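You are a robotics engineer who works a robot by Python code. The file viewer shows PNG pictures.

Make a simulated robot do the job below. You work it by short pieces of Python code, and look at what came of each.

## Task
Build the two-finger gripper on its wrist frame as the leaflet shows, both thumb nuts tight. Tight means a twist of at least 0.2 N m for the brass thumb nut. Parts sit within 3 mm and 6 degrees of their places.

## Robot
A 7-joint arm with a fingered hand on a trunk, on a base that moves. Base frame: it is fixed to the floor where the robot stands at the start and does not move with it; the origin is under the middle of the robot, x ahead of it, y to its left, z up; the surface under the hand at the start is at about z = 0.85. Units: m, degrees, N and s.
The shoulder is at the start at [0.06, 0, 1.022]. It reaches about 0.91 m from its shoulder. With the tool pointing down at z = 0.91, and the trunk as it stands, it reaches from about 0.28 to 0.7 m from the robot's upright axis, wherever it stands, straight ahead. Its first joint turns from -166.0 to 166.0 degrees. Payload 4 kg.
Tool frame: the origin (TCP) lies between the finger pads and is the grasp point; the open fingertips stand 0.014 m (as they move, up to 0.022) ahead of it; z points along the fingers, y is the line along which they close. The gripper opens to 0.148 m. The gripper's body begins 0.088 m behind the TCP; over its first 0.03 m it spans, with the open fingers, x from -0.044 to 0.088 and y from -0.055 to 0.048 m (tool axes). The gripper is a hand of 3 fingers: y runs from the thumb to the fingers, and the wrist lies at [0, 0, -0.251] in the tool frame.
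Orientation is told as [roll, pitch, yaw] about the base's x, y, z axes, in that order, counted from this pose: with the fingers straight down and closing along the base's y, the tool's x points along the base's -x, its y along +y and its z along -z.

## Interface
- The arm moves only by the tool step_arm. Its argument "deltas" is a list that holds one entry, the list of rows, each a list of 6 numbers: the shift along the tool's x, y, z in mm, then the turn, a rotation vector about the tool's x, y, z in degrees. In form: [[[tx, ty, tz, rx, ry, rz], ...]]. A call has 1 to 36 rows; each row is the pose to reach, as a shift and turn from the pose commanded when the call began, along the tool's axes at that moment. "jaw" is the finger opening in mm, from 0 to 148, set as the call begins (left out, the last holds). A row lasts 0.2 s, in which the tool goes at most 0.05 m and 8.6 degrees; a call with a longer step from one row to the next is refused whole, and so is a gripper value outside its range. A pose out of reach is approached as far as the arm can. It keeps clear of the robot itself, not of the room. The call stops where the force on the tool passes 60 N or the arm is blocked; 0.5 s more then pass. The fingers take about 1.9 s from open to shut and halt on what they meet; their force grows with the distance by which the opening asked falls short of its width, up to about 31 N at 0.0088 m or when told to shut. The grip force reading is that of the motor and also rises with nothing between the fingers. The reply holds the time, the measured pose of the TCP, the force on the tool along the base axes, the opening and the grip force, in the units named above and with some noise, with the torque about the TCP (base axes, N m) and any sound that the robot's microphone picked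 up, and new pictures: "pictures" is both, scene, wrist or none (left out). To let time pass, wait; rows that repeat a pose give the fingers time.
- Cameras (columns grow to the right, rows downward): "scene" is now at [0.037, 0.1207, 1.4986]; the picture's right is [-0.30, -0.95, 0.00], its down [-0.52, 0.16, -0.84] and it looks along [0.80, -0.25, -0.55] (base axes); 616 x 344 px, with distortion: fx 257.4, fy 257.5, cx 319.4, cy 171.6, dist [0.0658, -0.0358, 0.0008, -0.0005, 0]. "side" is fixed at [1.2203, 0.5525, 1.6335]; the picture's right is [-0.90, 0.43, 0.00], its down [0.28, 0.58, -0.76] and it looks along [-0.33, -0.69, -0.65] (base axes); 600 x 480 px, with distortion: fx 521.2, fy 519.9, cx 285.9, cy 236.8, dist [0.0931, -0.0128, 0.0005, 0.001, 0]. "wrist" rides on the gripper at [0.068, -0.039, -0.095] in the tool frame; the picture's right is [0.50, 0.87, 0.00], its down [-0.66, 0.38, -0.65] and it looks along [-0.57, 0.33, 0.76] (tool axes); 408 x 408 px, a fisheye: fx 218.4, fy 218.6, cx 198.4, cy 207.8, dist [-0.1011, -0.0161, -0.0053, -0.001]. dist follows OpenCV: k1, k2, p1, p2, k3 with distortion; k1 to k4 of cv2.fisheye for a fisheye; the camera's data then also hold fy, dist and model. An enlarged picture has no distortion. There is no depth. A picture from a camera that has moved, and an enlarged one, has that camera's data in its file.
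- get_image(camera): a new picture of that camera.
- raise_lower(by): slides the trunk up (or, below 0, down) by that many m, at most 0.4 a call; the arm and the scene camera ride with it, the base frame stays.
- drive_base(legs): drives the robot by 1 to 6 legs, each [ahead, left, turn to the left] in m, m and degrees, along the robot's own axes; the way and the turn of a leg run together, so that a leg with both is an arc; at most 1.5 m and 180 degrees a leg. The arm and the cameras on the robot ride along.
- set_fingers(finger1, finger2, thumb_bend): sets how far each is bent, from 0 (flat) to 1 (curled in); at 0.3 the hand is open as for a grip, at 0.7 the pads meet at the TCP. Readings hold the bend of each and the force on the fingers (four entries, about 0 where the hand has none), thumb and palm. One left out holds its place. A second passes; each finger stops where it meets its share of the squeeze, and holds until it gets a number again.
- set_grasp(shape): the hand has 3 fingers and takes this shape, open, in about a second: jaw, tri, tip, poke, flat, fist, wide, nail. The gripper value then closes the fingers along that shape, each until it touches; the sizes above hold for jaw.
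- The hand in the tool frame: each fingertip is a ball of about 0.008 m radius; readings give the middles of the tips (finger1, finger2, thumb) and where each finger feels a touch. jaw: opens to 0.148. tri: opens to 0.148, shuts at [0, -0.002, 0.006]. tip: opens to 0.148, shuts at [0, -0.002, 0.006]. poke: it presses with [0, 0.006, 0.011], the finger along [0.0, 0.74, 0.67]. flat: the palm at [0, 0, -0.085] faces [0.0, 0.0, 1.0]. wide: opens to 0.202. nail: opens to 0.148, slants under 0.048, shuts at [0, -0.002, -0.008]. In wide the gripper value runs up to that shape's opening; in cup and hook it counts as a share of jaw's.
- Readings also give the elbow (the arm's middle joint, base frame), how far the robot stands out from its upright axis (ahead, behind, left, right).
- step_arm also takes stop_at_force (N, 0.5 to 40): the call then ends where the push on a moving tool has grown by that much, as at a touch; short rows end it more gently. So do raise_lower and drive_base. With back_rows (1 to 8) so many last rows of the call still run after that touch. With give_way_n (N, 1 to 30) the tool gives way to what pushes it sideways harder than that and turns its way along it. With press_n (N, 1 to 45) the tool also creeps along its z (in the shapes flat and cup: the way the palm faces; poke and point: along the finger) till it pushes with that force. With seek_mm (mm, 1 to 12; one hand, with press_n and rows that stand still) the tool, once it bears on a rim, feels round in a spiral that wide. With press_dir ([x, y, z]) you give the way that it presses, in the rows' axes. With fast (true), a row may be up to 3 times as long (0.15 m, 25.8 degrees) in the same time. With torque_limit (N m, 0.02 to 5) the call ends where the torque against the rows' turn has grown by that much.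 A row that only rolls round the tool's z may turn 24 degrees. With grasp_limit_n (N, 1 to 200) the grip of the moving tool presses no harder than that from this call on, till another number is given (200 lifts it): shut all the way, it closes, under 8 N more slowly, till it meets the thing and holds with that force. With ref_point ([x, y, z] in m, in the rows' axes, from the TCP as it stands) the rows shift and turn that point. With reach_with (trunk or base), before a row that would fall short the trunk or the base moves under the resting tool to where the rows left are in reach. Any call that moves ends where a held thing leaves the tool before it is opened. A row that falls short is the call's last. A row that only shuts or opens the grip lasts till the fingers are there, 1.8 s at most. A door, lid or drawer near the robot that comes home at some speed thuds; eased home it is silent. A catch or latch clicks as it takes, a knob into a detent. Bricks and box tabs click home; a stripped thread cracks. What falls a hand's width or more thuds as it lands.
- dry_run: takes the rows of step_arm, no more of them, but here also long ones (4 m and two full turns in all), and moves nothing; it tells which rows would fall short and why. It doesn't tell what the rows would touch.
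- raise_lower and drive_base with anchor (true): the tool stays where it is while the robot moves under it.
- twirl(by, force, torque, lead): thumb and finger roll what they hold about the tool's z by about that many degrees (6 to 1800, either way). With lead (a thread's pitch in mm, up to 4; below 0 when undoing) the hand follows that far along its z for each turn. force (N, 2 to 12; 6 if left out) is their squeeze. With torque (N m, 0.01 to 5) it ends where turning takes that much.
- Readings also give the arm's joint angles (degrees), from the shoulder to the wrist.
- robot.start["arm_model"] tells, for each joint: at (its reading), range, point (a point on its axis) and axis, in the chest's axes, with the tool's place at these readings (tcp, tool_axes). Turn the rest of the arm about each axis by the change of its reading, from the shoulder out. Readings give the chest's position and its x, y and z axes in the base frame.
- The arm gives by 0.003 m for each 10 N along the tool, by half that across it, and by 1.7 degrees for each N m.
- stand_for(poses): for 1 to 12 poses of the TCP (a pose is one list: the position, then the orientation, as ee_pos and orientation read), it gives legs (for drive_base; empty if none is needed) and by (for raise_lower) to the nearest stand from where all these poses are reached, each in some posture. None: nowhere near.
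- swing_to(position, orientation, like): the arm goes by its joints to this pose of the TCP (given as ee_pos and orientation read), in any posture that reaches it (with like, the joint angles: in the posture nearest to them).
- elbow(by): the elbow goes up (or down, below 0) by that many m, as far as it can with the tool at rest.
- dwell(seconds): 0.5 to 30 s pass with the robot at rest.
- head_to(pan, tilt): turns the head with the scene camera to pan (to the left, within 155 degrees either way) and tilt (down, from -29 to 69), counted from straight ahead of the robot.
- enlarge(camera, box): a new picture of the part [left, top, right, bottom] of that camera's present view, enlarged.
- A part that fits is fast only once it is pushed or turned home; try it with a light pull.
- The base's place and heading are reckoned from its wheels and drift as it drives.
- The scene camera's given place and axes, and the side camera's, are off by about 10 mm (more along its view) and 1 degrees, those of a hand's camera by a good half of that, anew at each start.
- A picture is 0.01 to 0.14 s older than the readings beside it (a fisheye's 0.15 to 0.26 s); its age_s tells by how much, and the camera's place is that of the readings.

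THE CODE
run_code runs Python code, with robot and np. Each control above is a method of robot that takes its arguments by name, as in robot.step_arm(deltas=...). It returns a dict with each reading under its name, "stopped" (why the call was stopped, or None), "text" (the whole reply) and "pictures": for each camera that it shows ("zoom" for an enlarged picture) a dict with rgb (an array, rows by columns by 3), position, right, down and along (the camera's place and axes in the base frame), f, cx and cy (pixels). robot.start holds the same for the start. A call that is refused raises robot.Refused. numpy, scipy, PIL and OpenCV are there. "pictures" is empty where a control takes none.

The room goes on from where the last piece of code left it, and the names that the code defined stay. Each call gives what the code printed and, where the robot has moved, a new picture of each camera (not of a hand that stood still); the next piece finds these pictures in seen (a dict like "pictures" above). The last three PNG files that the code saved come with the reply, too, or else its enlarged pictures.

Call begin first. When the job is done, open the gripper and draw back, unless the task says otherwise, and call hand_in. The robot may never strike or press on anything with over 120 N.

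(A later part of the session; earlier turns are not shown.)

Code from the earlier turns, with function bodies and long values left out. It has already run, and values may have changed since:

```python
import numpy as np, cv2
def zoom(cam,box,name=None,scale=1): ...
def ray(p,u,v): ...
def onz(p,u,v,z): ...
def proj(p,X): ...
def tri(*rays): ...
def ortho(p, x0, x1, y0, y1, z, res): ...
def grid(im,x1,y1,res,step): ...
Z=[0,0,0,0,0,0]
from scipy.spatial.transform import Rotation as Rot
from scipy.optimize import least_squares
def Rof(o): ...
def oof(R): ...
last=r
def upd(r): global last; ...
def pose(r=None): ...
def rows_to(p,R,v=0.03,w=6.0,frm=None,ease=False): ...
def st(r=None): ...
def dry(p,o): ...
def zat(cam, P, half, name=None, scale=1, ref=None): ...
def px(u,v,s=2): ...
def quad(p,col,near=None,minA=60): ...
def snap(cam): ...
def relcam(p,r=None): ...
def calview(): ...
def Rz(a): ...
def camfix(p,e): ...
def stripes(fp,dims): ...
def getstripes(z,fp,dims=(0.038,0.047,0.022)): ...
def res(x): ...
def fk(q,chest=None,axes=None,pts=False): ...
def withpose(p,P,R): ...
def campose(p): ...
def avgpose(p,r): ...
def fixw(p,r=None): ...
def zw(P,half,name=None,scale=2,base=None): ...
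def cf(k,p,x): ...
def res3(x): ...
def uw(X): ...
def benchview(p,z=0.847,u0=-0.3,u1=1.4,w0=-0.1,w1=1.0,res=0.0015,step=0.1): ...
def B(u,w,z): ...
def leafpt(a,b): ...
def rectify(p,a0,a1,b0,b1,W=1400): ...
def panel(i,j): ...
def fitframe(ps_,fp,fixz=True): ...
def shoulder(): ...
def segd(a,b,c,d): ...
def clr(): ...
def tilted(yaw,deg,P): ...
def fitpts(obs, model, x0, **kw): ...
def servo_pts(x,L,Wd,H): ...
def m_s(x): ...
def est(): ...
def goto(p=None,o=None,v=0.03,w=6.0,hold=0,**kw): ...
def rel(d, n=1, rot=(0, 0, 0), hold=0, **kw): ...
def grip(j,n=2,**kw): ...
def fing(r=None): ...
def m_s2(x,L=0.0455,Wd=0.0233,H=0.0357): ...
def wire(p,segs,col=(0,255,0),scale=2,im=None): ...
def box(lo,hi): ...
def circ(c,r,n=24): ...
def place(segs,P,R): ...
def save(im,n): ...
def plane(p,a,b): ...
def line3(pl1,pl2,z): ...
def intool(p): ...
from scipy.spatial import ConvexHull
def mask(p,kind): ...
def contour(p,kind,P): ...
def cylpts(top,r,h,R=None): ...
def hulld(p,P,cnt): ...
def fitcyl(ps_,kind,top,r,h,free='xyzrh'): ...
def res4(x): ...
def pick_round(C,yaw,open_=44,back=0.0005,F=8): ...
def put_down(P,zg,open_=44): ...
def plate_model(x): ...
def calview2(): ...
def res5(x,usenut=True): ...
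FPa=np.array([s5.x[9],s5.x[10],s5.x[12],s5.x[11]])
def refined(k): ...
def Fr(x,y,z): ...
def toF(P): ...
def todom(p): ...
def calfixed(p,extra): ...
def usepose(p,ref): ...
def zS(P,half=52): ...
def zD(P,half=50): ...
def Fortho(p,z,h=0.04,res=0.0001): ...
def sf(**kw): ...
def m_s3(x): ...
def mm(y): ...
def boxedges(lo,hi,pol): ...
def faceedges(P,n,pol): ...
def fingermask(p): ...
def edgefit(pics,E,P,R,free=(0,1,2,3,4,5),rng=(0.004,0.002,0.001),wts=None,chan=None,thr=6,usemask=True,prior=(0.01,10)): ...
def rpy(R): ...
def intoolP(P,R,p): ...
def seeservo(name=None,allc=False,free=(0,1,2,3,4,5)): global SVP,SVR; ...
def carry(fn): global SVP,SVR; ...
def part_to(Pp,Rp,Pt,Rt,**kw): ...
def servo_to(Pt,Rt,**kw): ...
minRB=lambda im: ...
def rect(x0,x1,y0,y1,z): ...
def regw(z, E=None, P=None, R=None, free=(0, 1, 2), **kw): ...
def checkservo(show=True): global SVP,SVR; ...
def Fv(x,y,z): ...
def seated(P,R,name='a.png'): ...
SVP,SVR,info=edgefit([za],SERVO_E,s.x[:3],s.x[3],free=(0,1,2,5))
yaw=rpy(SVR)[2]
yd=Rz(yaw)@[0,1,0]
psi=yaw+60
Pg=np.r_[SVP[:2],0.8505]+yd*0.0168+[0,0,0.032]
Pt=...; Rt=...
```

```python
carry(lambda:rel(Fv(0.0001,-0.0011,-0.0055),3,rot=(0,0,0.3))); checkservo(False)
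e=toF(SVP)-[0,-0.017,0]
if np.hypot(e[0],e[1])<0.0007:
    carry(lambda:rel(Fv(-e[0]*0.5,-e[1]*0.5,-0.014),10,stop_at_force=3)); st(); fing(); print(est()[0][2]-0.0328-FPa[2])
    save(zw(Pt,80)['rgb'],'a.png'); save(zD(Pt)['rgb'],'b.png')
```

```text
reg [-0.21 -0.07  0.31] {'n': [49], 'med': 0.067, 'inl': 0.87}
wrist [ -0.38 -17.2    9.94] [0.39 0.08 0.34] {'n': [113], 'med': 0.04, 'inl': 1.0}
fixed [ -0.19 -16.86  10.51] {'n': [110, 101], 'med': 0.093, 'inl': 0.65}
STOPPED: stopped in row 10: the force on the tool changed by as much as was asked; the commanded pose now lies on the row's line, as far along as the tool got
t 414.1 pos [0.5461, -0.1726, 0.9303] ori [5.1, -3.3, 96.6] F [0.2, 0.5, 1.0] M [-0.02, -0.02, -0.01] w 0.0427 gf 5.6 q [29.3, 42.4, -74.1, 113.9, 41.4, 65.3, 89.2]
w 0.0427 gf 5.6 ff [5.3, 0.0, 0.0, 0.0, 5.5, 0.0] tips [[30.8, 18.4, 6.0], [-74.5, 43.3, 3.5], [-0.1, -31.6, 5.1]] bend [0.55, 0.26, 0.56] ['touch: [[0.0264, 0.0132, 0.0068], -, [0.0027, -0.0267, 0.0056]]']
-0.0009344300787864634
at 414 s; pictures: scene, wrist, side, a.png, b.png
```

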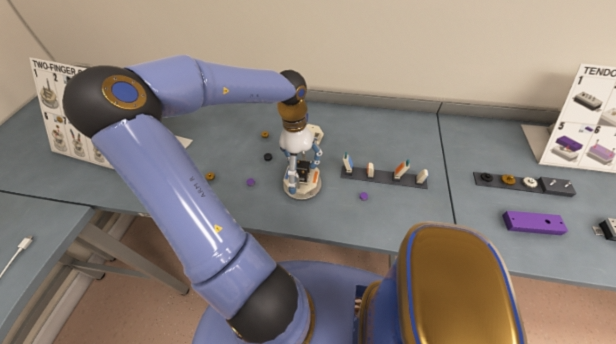

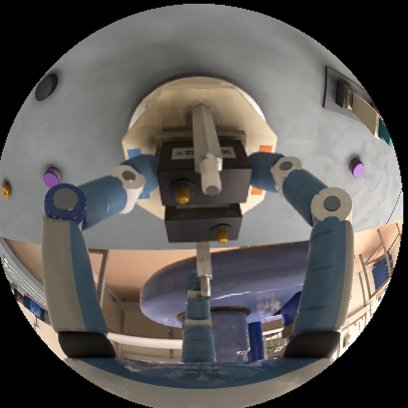

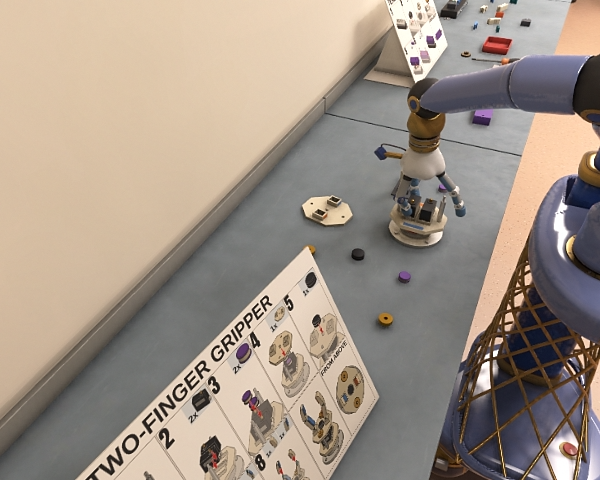

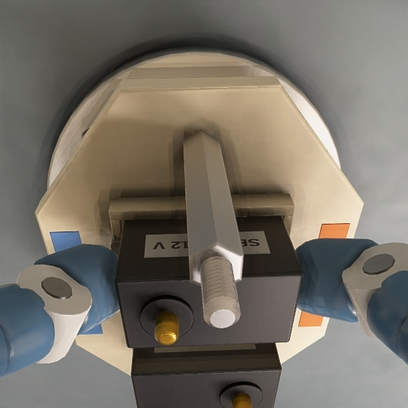

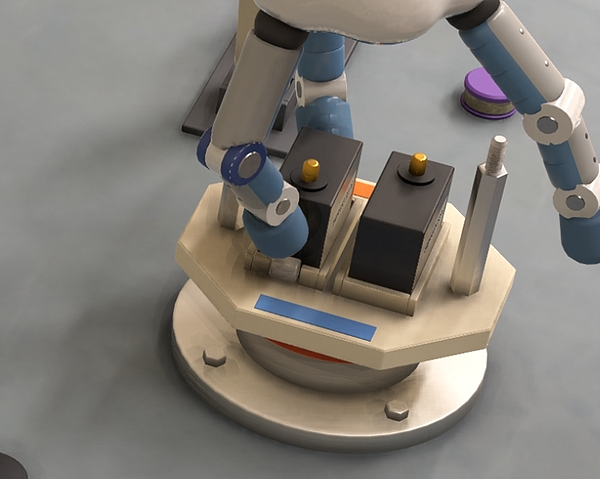

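```python
def sounds(r=None):
    r=r or last; return [l for l in r['text'].split('\n') if not any(l.startswith(k) for k in ('time_s','ee_pos','orientation','ft_force','moment','grip_','shape','bend','finger','joint','elbow','trunk','robot x','stands','chest','head'))]
sf(finger1=0.5,thumb_bend=0.5); fing()
rel([0,0,0.07],6)
grip(8,5,grasp_limit_n=15); grip(8,5); fing()
def press_at(P,psi,ztop,F=15):
    goto([P[0],P[1],ztop+0.045],[0,0,psi],v=0.02)
    goto([P[0],P[1],ztop+0.019],[0,0,psi],v=0.01,stop_at_force=2)
    rel([0,0,-0.009],6,stop_at_force=1.5); z0=est()[0][2]; print('touch z',z0-0.0145-FPa[2],sounds())
    r=upd(robot.step_arm(deltas=[[Z]*15],press_n=F)); print('pressed',est()[0][2]-z0,r['ft_force'],sounds()); fing()
    rel([0,0,0.05],4)
press_at(Fr(-0.009,-0.017,0),FPa[3]+60,FPa[2]+0.036)
```

```text
w 0.063 gf 0.0 ff [0.2, 0.0, 0.0, 0.0, 0.0, 0.0] tips [[39.5, 23.4, 7.0], [-80.0, 45.5, 0.6], [-0.4, -44.6, 5.8]] bend [0.5, 0.21, 0.5] ['mean force: [-0.08, 0.02, 0.18]']
w 0.0086 gf 0.0 ff [0.1, 0.1, 0.1, 0.1, 0.1, 0.0] tips [[10.2, 5.5, 6.3], [-10.5, 6.0, 5.8], [-0.1, -11.7, 6.2]] bend [0.68, 0.68, 0.68] ['mean force: [-0.16, -0.03, -0.2]']
STOPPED: stopped in row 4: the force on the tool changed by as much as was asked; the commanded pose now lies on the row's line, as far along as the tool got
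touch z 0.0367515603872024 ['touch: [-, -, [-0.0044, -0.0126, 0.0149]]', "stopped in row 4: the force on the tool changed by as much as was asked; the commanded pose now lies on the row's line, as far along as the tool got"]
pressed -6.980418828972379e-05 [0.8, 0.5, 16.9] ['mean force: [2.1, 0.69, 14.49]', 'touch: [-, -, [-0.0048, -0.0122, 0.0156]]']
w 0.0075 gf 0.0 ff [0.1, 0.0, 0.1, 0.0, 16.7, 0.0] tips [[10.2, 5.5, 6.3], [-10.5, 6.0, 5.8], [-1.0, -11.0, 6.3]] bend [0.68, 0.68, 0.69] ['mean force: [2.1, 0.69, 14.49]', 'touch: [-, -, [-0.0048, -0.0122, 0.0156]]']
at 429 s; pictures: scene, wrist, side
```

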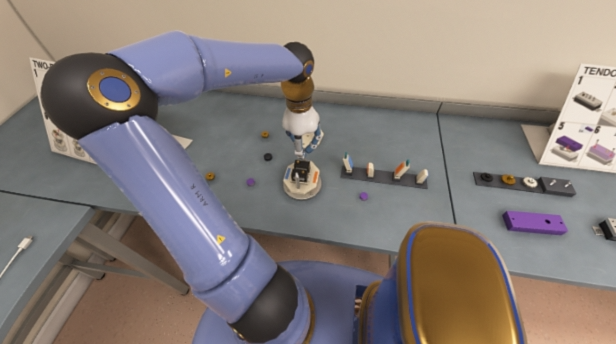

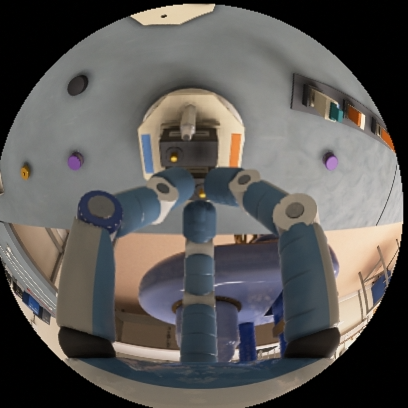

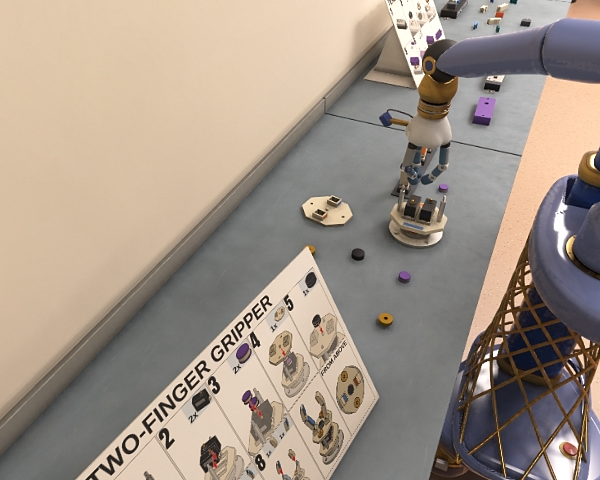

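```python
goto(Fr(0,0,0.11),[0,0,-172]); goto(Fr(0.009,0.017,0.11),[0,0,FPa[3]-120])
press_at(Fr(0.009,0.017,0),FPa[3]-120,FPa[2]+0.036)
goto(Fr(0,0,0.12),[0,0,-110],jaw=120); upd(robot.dwell(seconds=0.5))
SA=seated(Fr(0,0.017,0),Rz(FPa[3]+180),'c.png'); SB=seated(Fr(0,-0.017,0),Rz(FPa[3]))
```

```text
STOPPED: stopped in row 6: the force on the tool changed by as much as was asked; the commanded pose now lies on the row's line, as far along as the tool got
touch z 0.03560967175421603 ['touch: [-, -, [-0.0021, -0.0139, 0.0149]]', "stopped in row 6: the force on the tool changed by as much as was asked; the commanded pose now lies on the row's line, as far along as the tool got"]
pressed -0.0003478624372023065 [1.1, 1.0, 15.7] ['mean force: [-1.26, 0.33, 14.29]', 'touch: [[0.0097, 0.0035, 0.015], [-0.009, 0.0055, 0.0147], [-0.0007, -0.0122, 0.0149]]']
w 0.0075 gf 0.1 ff [4.1, 6.1, 0.0, 0.0, 5.8, 0.0] tips [[10.6, 6.6, 5.6], [-11.3, 5.8, 6.0], [-0.2, -11.9, 6.4]] bend [0.68, 0.68, 0.68] ['mean force: [-1.26, 0.33, 14.29]', 'touch: [[0.0097, 0.0035, 0.015], [-0.009, 0.0055, 0.0147], [-0.0007, -0.0122, 0.0149]]']
reg [0.18 1.36 0.07] {'n': [140], 'med': 0.048, 'inl': 1.0}
[-0.62 18.09 -0.07] [ -2.    -0.39 179.78] {'n': [129, 96, 121], 'med': 0.091, 'inl': 0.85}
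reg [0.18 1.36 0.06] {'n': [140], 'med': 0.05, 'inl': 1.0}
[ -0.11 -16.96  -0.2 ] [ 0.66  0.81 -0.38] {'n': [133, 65, 122], 'med': 0.105, 'inl': 0.93}
at 447 s; pictures: scene, wrist, side, c.png, a.png, b.png
```

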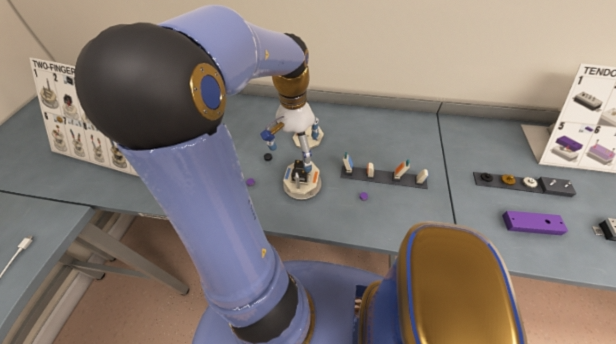

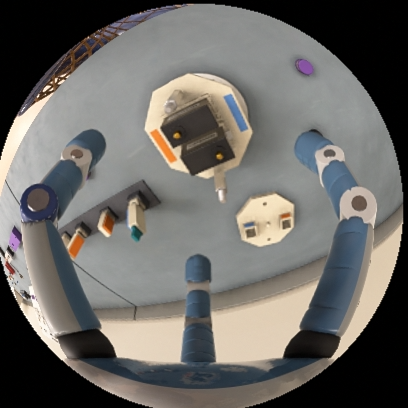

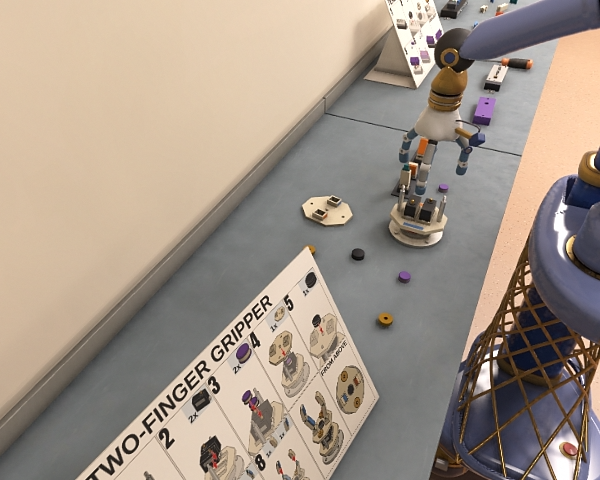

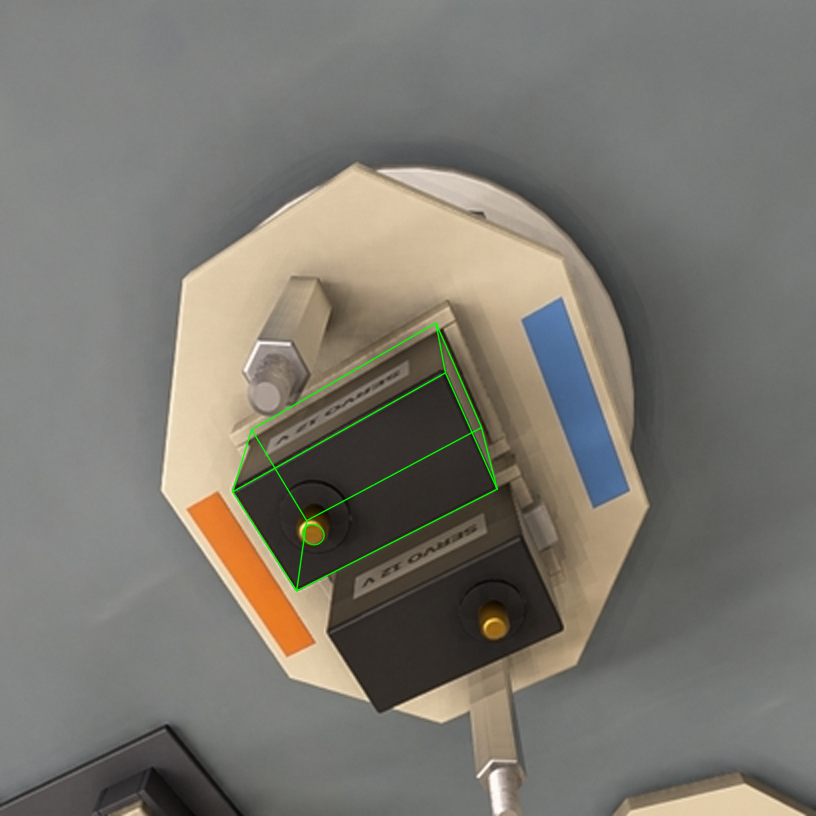

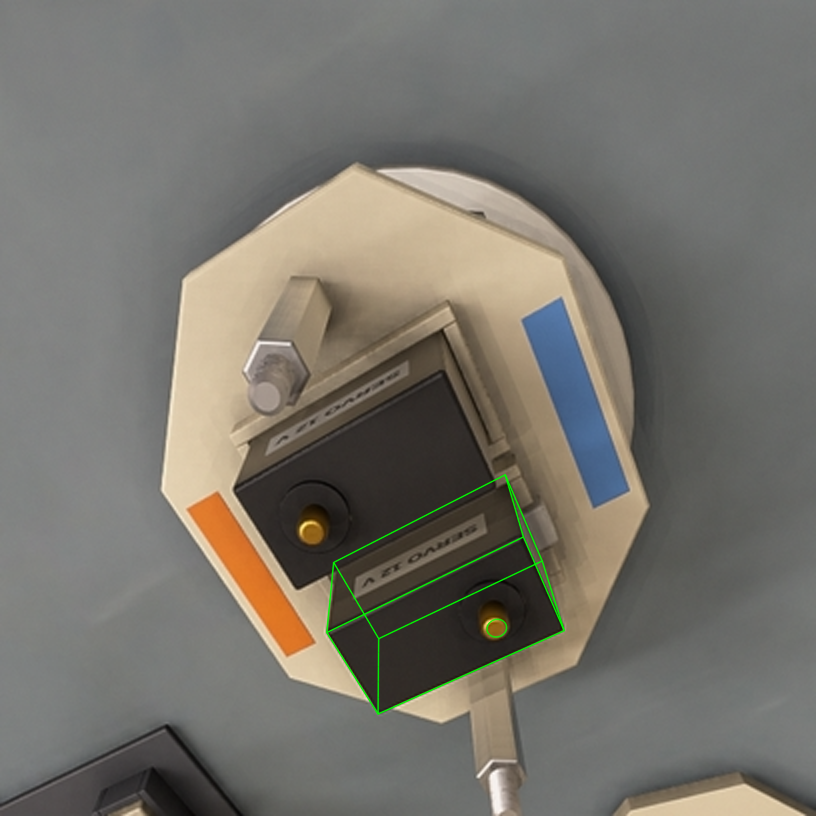

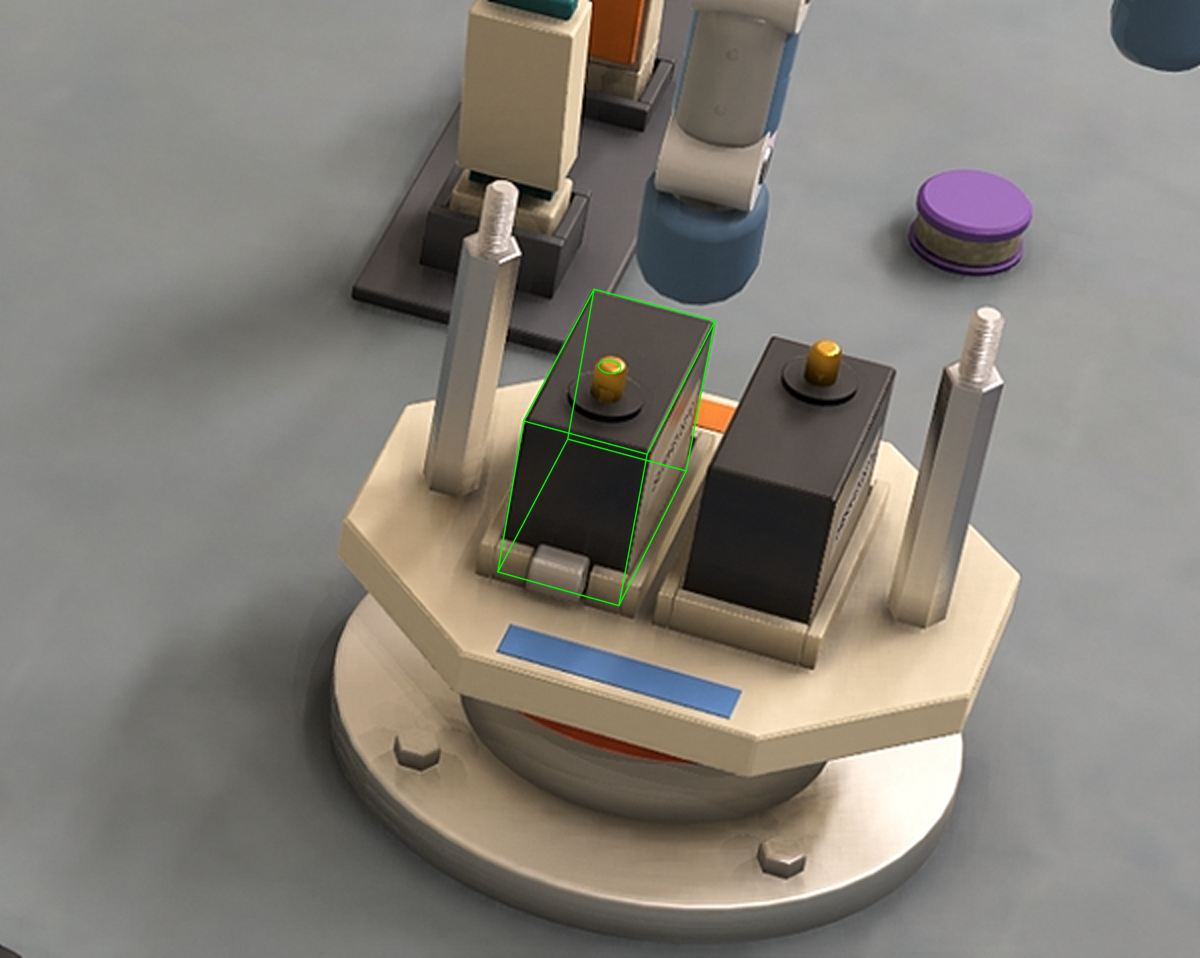

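```python
z=regw(zw(FPa[:3]+[0,0,0.03],50)); a=zS(FPa[:3]+[0,0,0.03]); b=zD(FPa[:3]+[0,0,0.03])
SH={}
for k,(x_,y_) in {'A':(-0.011,0.017),'B':(0.011,-0.017)}.items():
    x,e=fitcyl([z,a,b],'brass',Fr(x_,y_,0.0437),0.003,0.0065,'xyzr'); print(k,toF(x[:3])*1000,x[3:],e); SH[k]=x[:3]
K1=B(0.48,0.449,0.862)
goto(B(0.47,0.45,1.0),[0,0,-80],jaw=50); clr()
goto(B(0.46,0.41,0.93),[0,0,-70]); clr(); upd(robot.dwell(seconds=0.5)); k1a=zw(K1,34)
goto(B(0.48,0.449,0.90),[0,0,-70]); clr(); upd(robot.dwell(seconds=0.5)); k1b=zw(K1,34)
kS=zS(K1); kD=zD(K1)
save(np.hstack([k1a['rgb'],k1b['rgb'],kD['rgb'][36:444,100:500]]),'a.png')
x,e=fitcyl([k1a,k1b],'purple',K1,0.012,0.011); print(x,uw(x[:3]),e)
```

```text
reg [ 0.13  1.37 -0.03] {'n': [140], 'med': 0.056, 'inl': 1.0}
A [-11.4357  17.126   44.457 ] [0.0026 0.0065] 0.9048027680596533
B [ 11.2862 -17.1257  43.9158] [0.0028 0.0065] 0.42725579718751305
tcp [0.4717 0.4502 0.9978] elbow [0.3808 0.1729 1.3842] wrist [0.4738 0.4518 1.2488] fore-leaf 0.321 upper-leaf 0.591 hand-leaf 0.293 reach 0.440 [30.2, 15.0, -38.4, 109.7, 10.5, 59.4, -44.7]
tcp [0.4601 0.4114 0.9315] elbow [0.379  0.1678 1.386 ] wrist [0.46   0.4105 1.1825] fore-leaf 0.328 upper-leaf 0.595 hand-leaf 0.321 reach 0.376 [30.8, 14.3, -35.2, 124.1, 11.8, 44.4, -55.0]
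tcp [0.479  0.4495 0.9003] elbow [0.4166 0.2087 1.3591] wrist [0.4791 0.4491 1.1513] fore-leaf 0.290 upper-leaf 0.539 hand-leaf 0.287 reach 0.410 [35.9, 24.6, -31.5, 116.6, 18.4, 43.5, -60.6]
[ 0.6568 -0.0553  0.861   0.0121  0.0104] [0.4812 0.4505 0.861 ] 0.5062862755956417
at 451 s; pictures: scene, wrist, side, a.png
```

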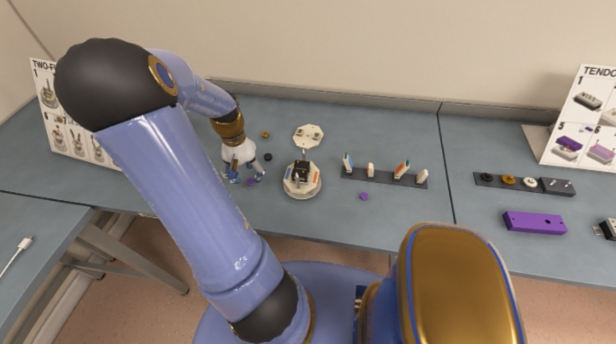

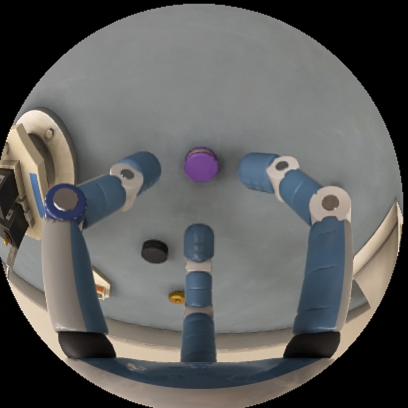

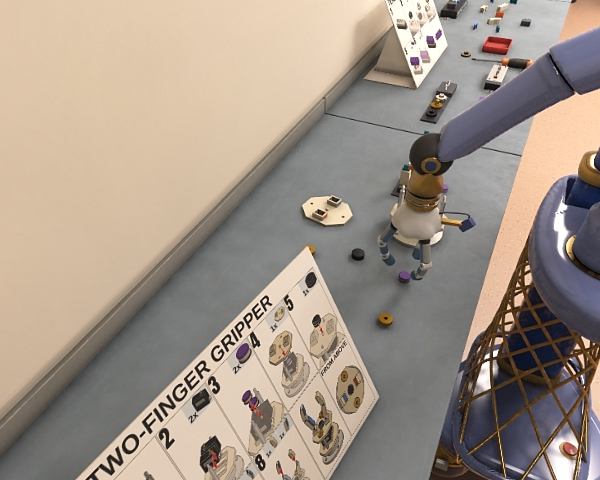

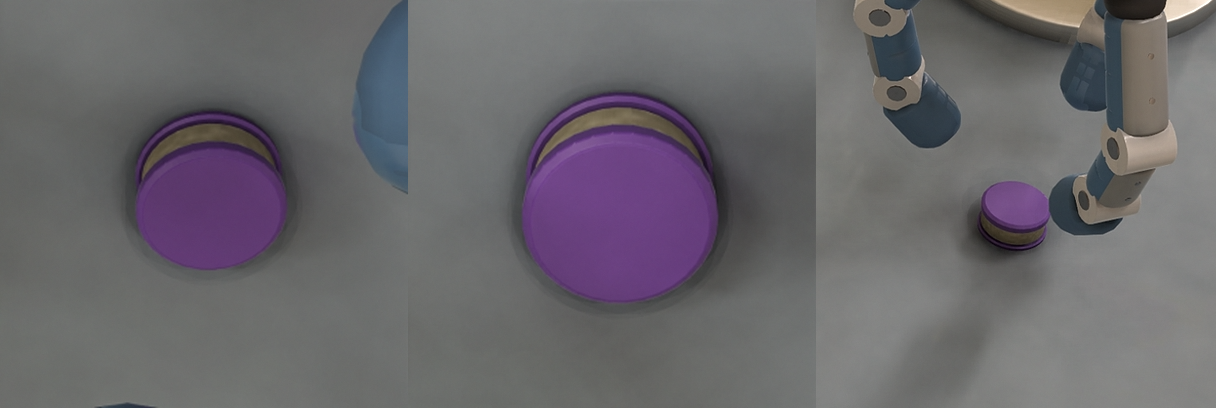

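```python
def contour(p,kind,P):
    m=mask(p,kind).astype(np.uint8); m=cv2.morphologyEx(m,cv2.MORPH_CLOSE,np.ones((5,5),np.uint8))
    n,lab,stt,cen=cv2.connectedComponentsWithStats(m); uv=proj(p,P)[0]
    rad=0.016*p['f']/np.linalg.norm(p['position']-P)
    c=[i for i in range(1,n) if stt[i,4]>25 and np.linalg.norm(cen[i]-uv)<rad*1.1] or [min([i for i in range(1,n) if stt[i,4]>100],key=lambda i:np.linalg.norm(cen[i]-uv))]
    mm_=np.isin(lab,c).astype(np.uint8)
    cnt=np.vstack([k[:,0] for k in cv2.findContours(mm_,cv2.RETR_EXTERNAL,cv2.CHAIN_APPROX_NONE)[0]]).astype(float)
    h=ConvexHull(cnt); d=(cnt@h.equations[:,:2].T+h.equations[:,2]).max(1); H,W=m.shape
    fm=fingermask(p)
    ok=(d>-1.5)&(cnt[:,0]>1)&(cnt[:,1]>1)&(cnt[:,0]<W-2)&(cnt[:,1]<H-2)&~fm[cnt[:,1].astype(int),cnt[:,0].astype(int)]
    return cnt[ok][::2]
def fitround(pics,kind,top,r,h,R=None,zsig=0.002,tsig=3,wts=None):
    R=np.eye(3) if R is None else R; top=np.array(top,float); cs=[]; wts=wts or [1]*len(pics)
    for p,wt in zip(pics,wts):
        try: c=contour(p,kind,top-R[:,2]*h/2)
        except Exception: continue
        if len(c)>8: cs.append((p,c,wt*np.linalg.norm(p['position']-top)/p['f']/0.00012))
    def T(x): return top+x[:3]*0.001,Rot.from_rotvec([x[3],x[4],0],degrees=True).as_matrix()@R
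    def rs(x):
        P,Rr=T(x); pts=cylpts(P,r,h,Rr)
        return np.concatenate([hulld(p,pts,c)*sc for p,c,sc in cs]+[[x[2]*0.001/zsig*4,x[3]/tsig*4,x[4]/tsig*4]])
    x=np.zeros(5)+0.01
    for loss,fs in (('soft_l1',2),('cauchy',1)):
        s=least_squares(rs,x,loss=loss,f_scale=fs,diff_step=None,jac='3-point',x_scale=1); x=s.x
    P,Rr=T(x); return P,Rr,dict(n=[len(c) for _,c,_ in cs],med=round(float(np.median(np.abs(s.fun))*0.12),3))
def cylw(r,h): return circ([0,0,0],r)+circ([0,0,-h],r)
K1=x[:3]
zg=pick_round(K1,-70,42)
SVP,SVR=np.r_[est()[0][:2],0.8612],np.eye(3)
z=zw(SVP,45); SVP,SVR,i=fitround([z],'purple',SVP,0.0121,0.0104,tsig=0.3,zsig=0.0005); print(SVP-z['tcp'],rpy(SVR),i)
carry(lambda:rel([0,0,0.02],4)); upd(robot.dwell(seconds=0.5)); fing()
z=zw(SVP,45); SVP,SVR,i=fitround([z],'purple',SVP,0.0121,0.0104); print(SVP-z['tcp'],rpy(SVR),i)
save(wire(z,place(cylw(0.0121,0.0104),SVP,SVR)),'a.png')
```

```text
STOPPED: stopped in row 7: the force on the tool changed by as much as was asked; the commanded pose now lies on the row's line, as far along as the tool got
t 454.2 pos [0.6564, -0.0536, 0.8649] ori [0.0, 0.2, -70.1] F [-0.7, -0.9, -0.2] M [0.01, -0.02, 0.03] w 0.0421 gf 0.1 q [38.3, 29.1, -28.7, 117.2, 22.0, 39.1, -62.8]
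w 0.0205 gf 7.6 ff [6.9, 6.8, 0.0, 0.0, 7.1, 0.0] tips [[16.4, 10.2, 5.3], [-15.7, 8.7, 4.5], [0.5, -17.5, 5.0]] bend [0.65, 0.65, 0.65] ['mean force: [0.15, 0.04, 0.69]', 'touch: [[0.0107, 0.0065, 0.0054], [-0.0104, 0.0066, 0.0044], [0.0008, -0.0109, 0.0054]]']
[ 0.0008  0.0008 -0.0041] [-0.0068 -0.0045  0.    ] {'n': [121], 'med': 0.033}
w 0.0205 gf 7.5 ff [6.9, 6.6, 0.0, 0.0, 7.2, 0.0] tips [[16.4, 10.2, 5.3], [-15.7, 8.7, 4.5], [0.5, -17.5, 5.0]] bend [0.65, 0.65, 0.65] ['mean force: [-0.05, 0.5, -0.03]', 'touch: [[0.0108, 0.0068, 0.0048], [-0.0102, 0.0056, 0.0053], [0.0011, -0.0109, 0.0056]]']
[ 0.0009  0.0007 -0.0048] [-2.3327 -2.3688  0.0482] {'n': [125], 'med': 0.025}
at 459 s; pictures: scene, wrist, side, a.png
```

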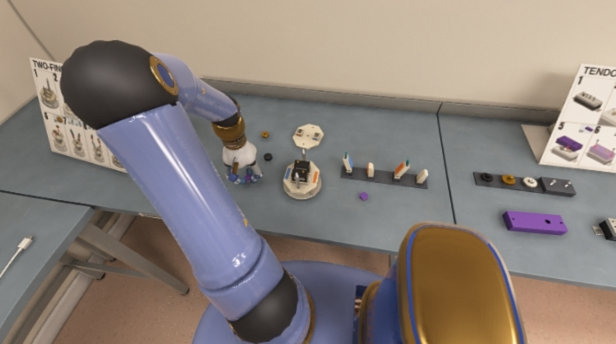

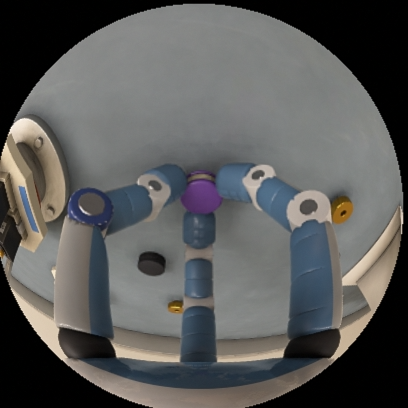

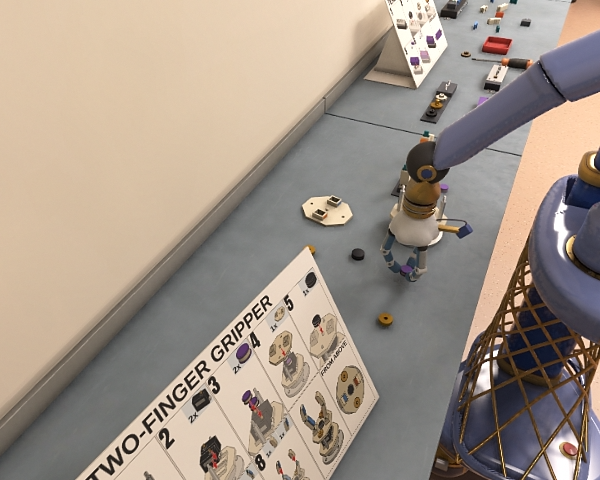

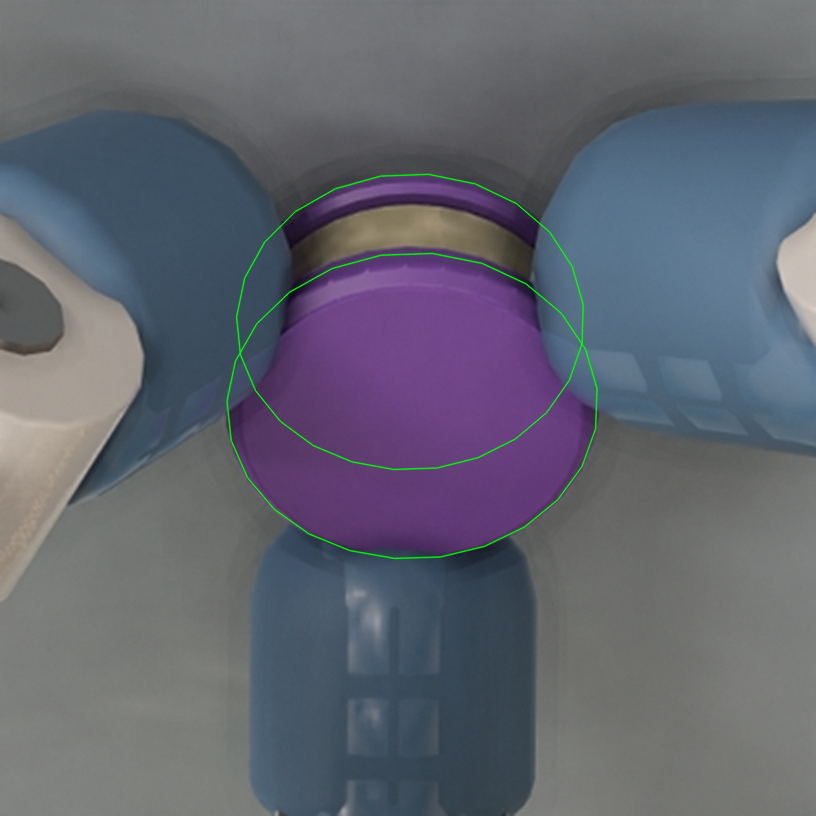

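```python
SVR=np.eye(3)
def round_to(Pt,psi,**kw):
    # keep the hand upright, turn to psi, bring the part's top centre to Pt
    P0,R0_=est(); Rn=Rof([0,0,psi]); Rr=Rn@R0_.T
    return carry(lambda:goto(Pt+Rr@(P0-SVP),Rn,**kw))
def checkround(kind,r,h,target,reg=None,tsig=3,show=True,extra=None):
    global SVP,SVR
    upd(robot.dwell(seconds=0.5))
    zz=zw(SVP-[0,0,0.02],95); zr=(reg or regw)(zz); d=zr['position']-zz['position']
    z=zw(SVP-[0,0,0.006],45); z['position']=z['position']+d; z['tcp']=z['tcp']+d
    a=zS(SVP); b=zD(SVP)
    P,R,i=fitround([z],kind,SVP+d,r,h,SVR,zsig=0.001,tsig=0.5); print('wrist',((toF(P)-toF(target))*1000).round(2),rpy(Rz(-FPa[3])@R).round(1),i)
    P,R,i=fitround([z,a,b],kind,SVP+d,r,h,SVR,tsig=tsig,wts=[1,0.6,0.6]); print('all  ',((toF(P)-toF(target))*1000).round(2),'axis',Rz(-FPa[3])@R[:,2],i,'bottom',((toF(P-R[:,2]*h)-toF(target))*1000).round(2))
    SVP,SVR=P-d,R
    if show:
        ims=[]
        for p in (z,a,b):
            sc=2 if p is z else 4; im=wire(p,place(cylw(r,h),P,R),scale=sc); im=wire(p,circ(target,0.002)+(extra or []),(255,0,255),sc,im)
            u,v=(proj(p,P-[0,0,0.008])[0]*sc).astype(int); im=cv2.copyMakeBorder(im,400,400,400,400,0); ims.append(im[v+100:v+700,u+130:u+670])
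        save(np.hstack(ims),'a.png')
    return P,R
carry(lambda:rel([0,0,0.12],6))
round_to(SH['B']+[0,0,0.055],-44,v=0.02); clr()
round_to(SH['B']+[0,0,0.017],-44,v=0.008,stop_at_force=3)
P,R=checkround('purple',0.0121,0.0104,SH['B'])
```

```text
tcp [0.3298 0.4868 1.0017] elbow [0.3413 0.1949 1.3874] wrist [0.3311 0.4866 1.2527] fore-leaf 0.443 upper-leaf 0.601 hand-leaf 0.421 reach 0.436 [52.0, 13.4, -37.3, 110.7, 9.1, 58.9, -100.9]
reg [0.01 0.77 0.69] {'n': [90], 'med': 0.024, 'inl': 1.0}
wrist [-1.68  0.5  17.97] [ -0.1  -0.3 -11.5] {'n': [122], 'med': 0.042}
all   [-2.03  0.53 18.32] axis [-0.0397 -0.0273  0.9988] {'n': [122, 27, 36], 'med': 0.057} bottom [-1.61  0.81  7.94]
at 465 s; pictures: scene, wrist, side, a.png
```

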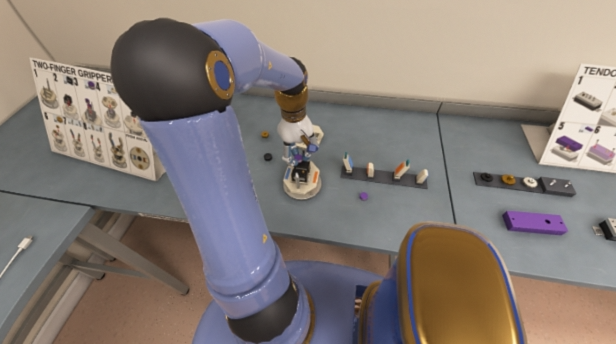

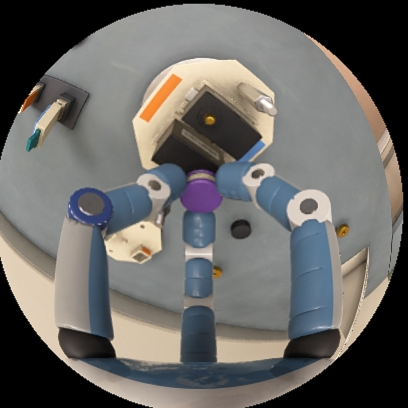

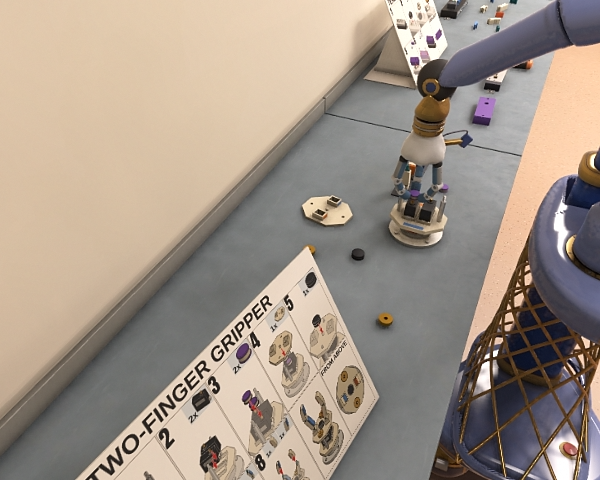

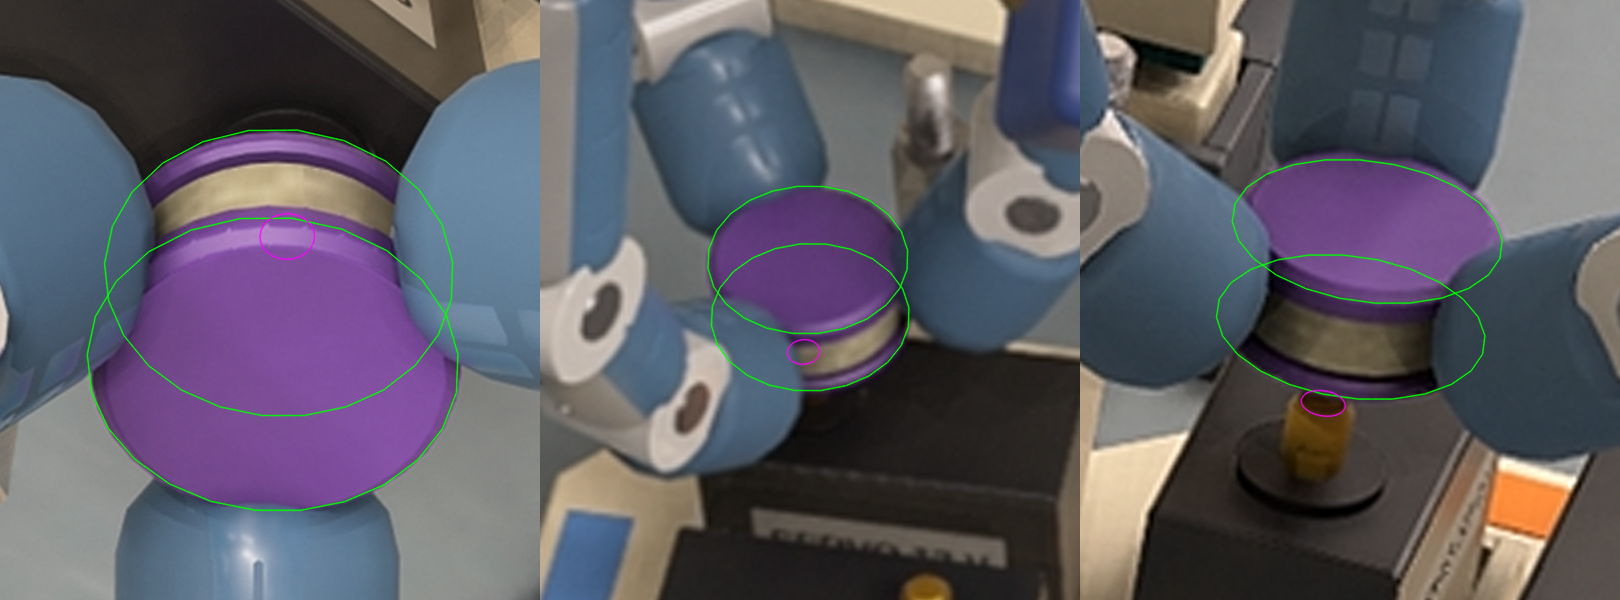

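```python
carry(lambda:rel(Fv(0.0017,-0.0007,-0.005),3))
P,R=checkround('purple',0.0121,0.0104,SH['B'],tsig=1.5)
```

```text
reg [-0.24  0.47  0.38] {'n': [89], 'med': 0.024, 'inl': 1.0}
wrist [ 0.16 -0.44 13.09] [  2.   -2.  -11.6] {'n': [123], 'med': 0.035}
all   [-0.04 -0.27 13.49] axis [-0.041  -0.0314  0.9987] {'n': [123, 25, 36], 'med': 0.052} bottom [0.38 0.05 3.1 ]
at 466 s; pictures: scene, wrist, side, a.png
```

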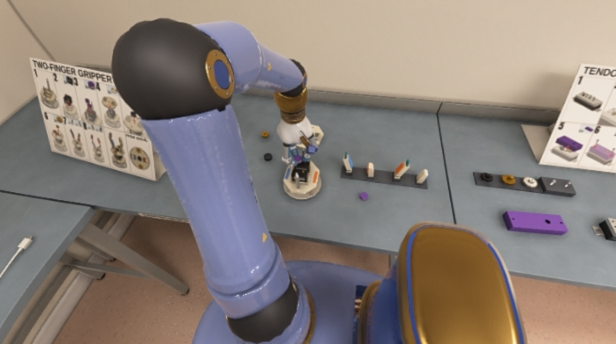

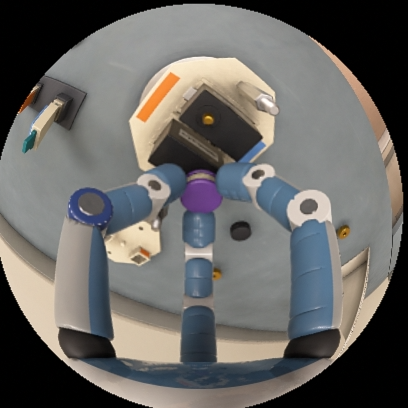

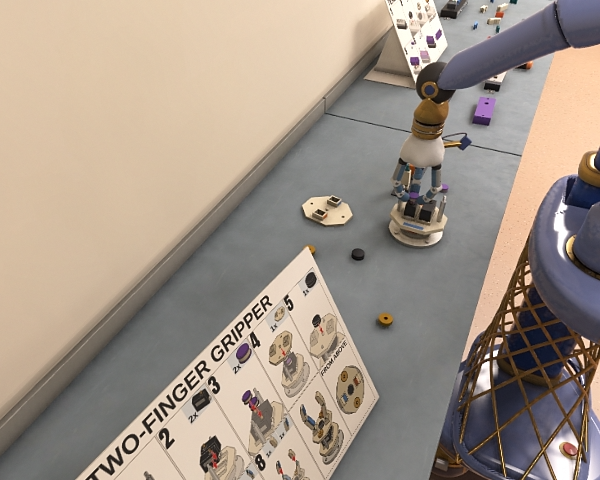

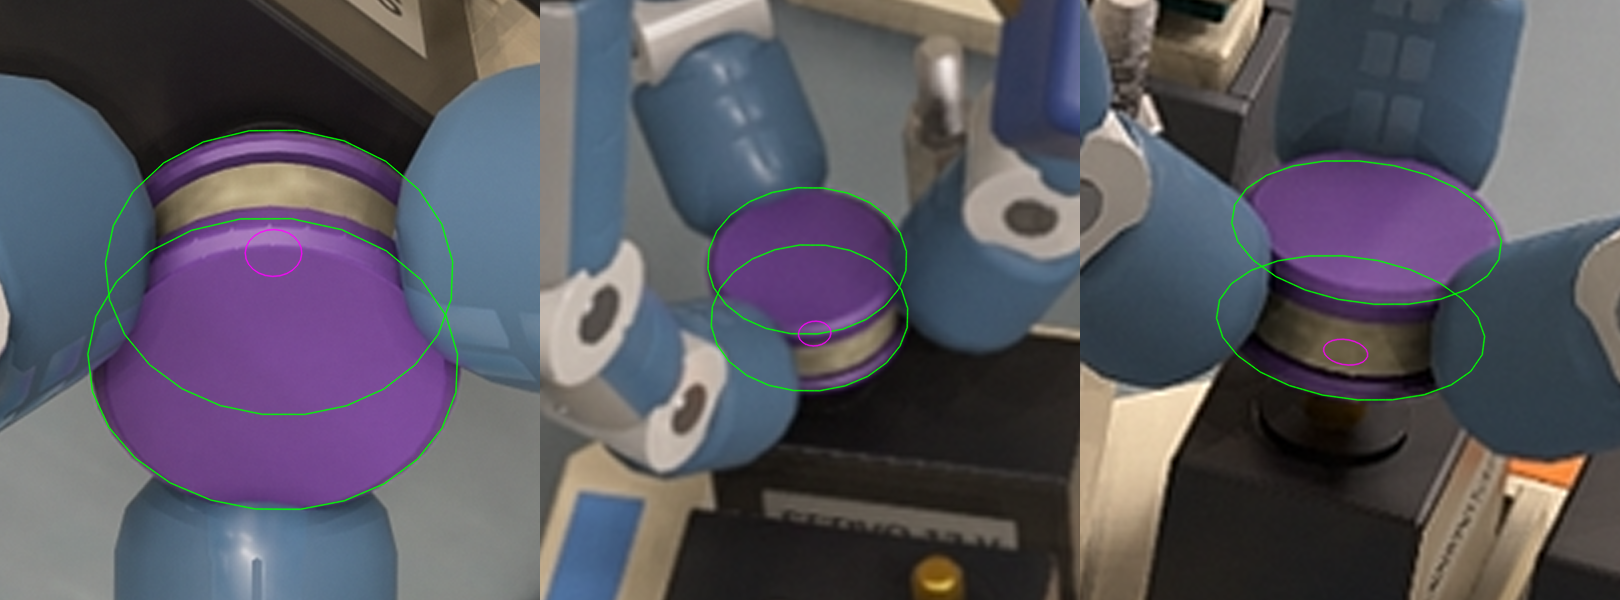

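```python
def level(Pb,R,gain,d):
    w_=np.cross(R[:,2],[0,0,1])*gain; P0,_=est(); Rr=Rot.from_rotvec(w_).as_matrix()
    return carry(lambda:rel(Rr@(P0-Pb)-(P0-Pb)+d,2,rot=np.degrees(w_)))
level(SVP-SVR[:,2]*0.0104,SVR,0.7,Fv(-0.0003,0,-0.001))
P,R=checkround('purple',0.0121,0.0104,SH['B'],tsig=1.5,show=False)
z0=est()[0][2]
carry(lambda:rel([0,0,-0.011],11,stop_at_force=3)); st(); fing(); print('sank',z0-est()[0][2],sounds())
P,R=checkround('purple',0.0121,0.0104,SH['B'],tsig=1.5)
```

```text
reg [-0.06 -0.03  0.1 ] {'n': [88], 'med': 0.024, 'inl': 1.0}
wrist [ 0.85 -0.46 12.08] [  0.5  -0.5 -11.5] {'n': [125], 'med': 0.037}
all   [ 0.69 -0.3  12.43] axis [-0.0087 -0.0079  0.9999] {'n': [125, 25, 41], 'med': 0.059} bottom [ 0.78 -0.22  2.03]
t 470.1 pos [0.5621, -0.1787, 0.9494] ori [-1.6, -0.9, -44.0] F [0.7, 0.1, 2.5] M [-0.01, 0.03, -0.02] w 0.0204 gf 7.8 q [52.7, 17.9, -35.9, 115.8, 11.8, 49.0, -102.6]
w 0.0204 gf 7.8 ff [6.6, 6.5, 0.1, 0.0, 7.3, 0.1] tips [[16.6, 9.4, 4.2], [-14.6, 7.9, 5.9], [0.5, -17.5, 5.0]] bend [0.65, 0.65, 0.65] ['touch: [[0.0112, 0.0061, 0.0047], [-0.0086, 0.0052, 0.0056], [0.0014, -0.0119, 0.0054]]']
sank 0.010093473394613417 ['touch: [[0.0112, 0.0061, 0.0047], [-0.0086, 0.0052, 0.0056], [0.0014, -0.0119, 0.0054]]']
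reg [-0.66  1.02  0.42] {'n': [92], 'med': 0.023, 'inl': 0.92}
wrist [ 0.54 -0.2   3.27] [ -0.6  -2.6 -11.4] {'n': [128], 'med': 0.045}
all   [0.29 0.   4.04] axis [-0.0198 -0.0224  0.9996] {'n': [128, 24, 37], 'med': 0.075} bottom [ 0.49  0.24 -6.36]
at 471 s; pictures: scene, wrist, side, a.png
```

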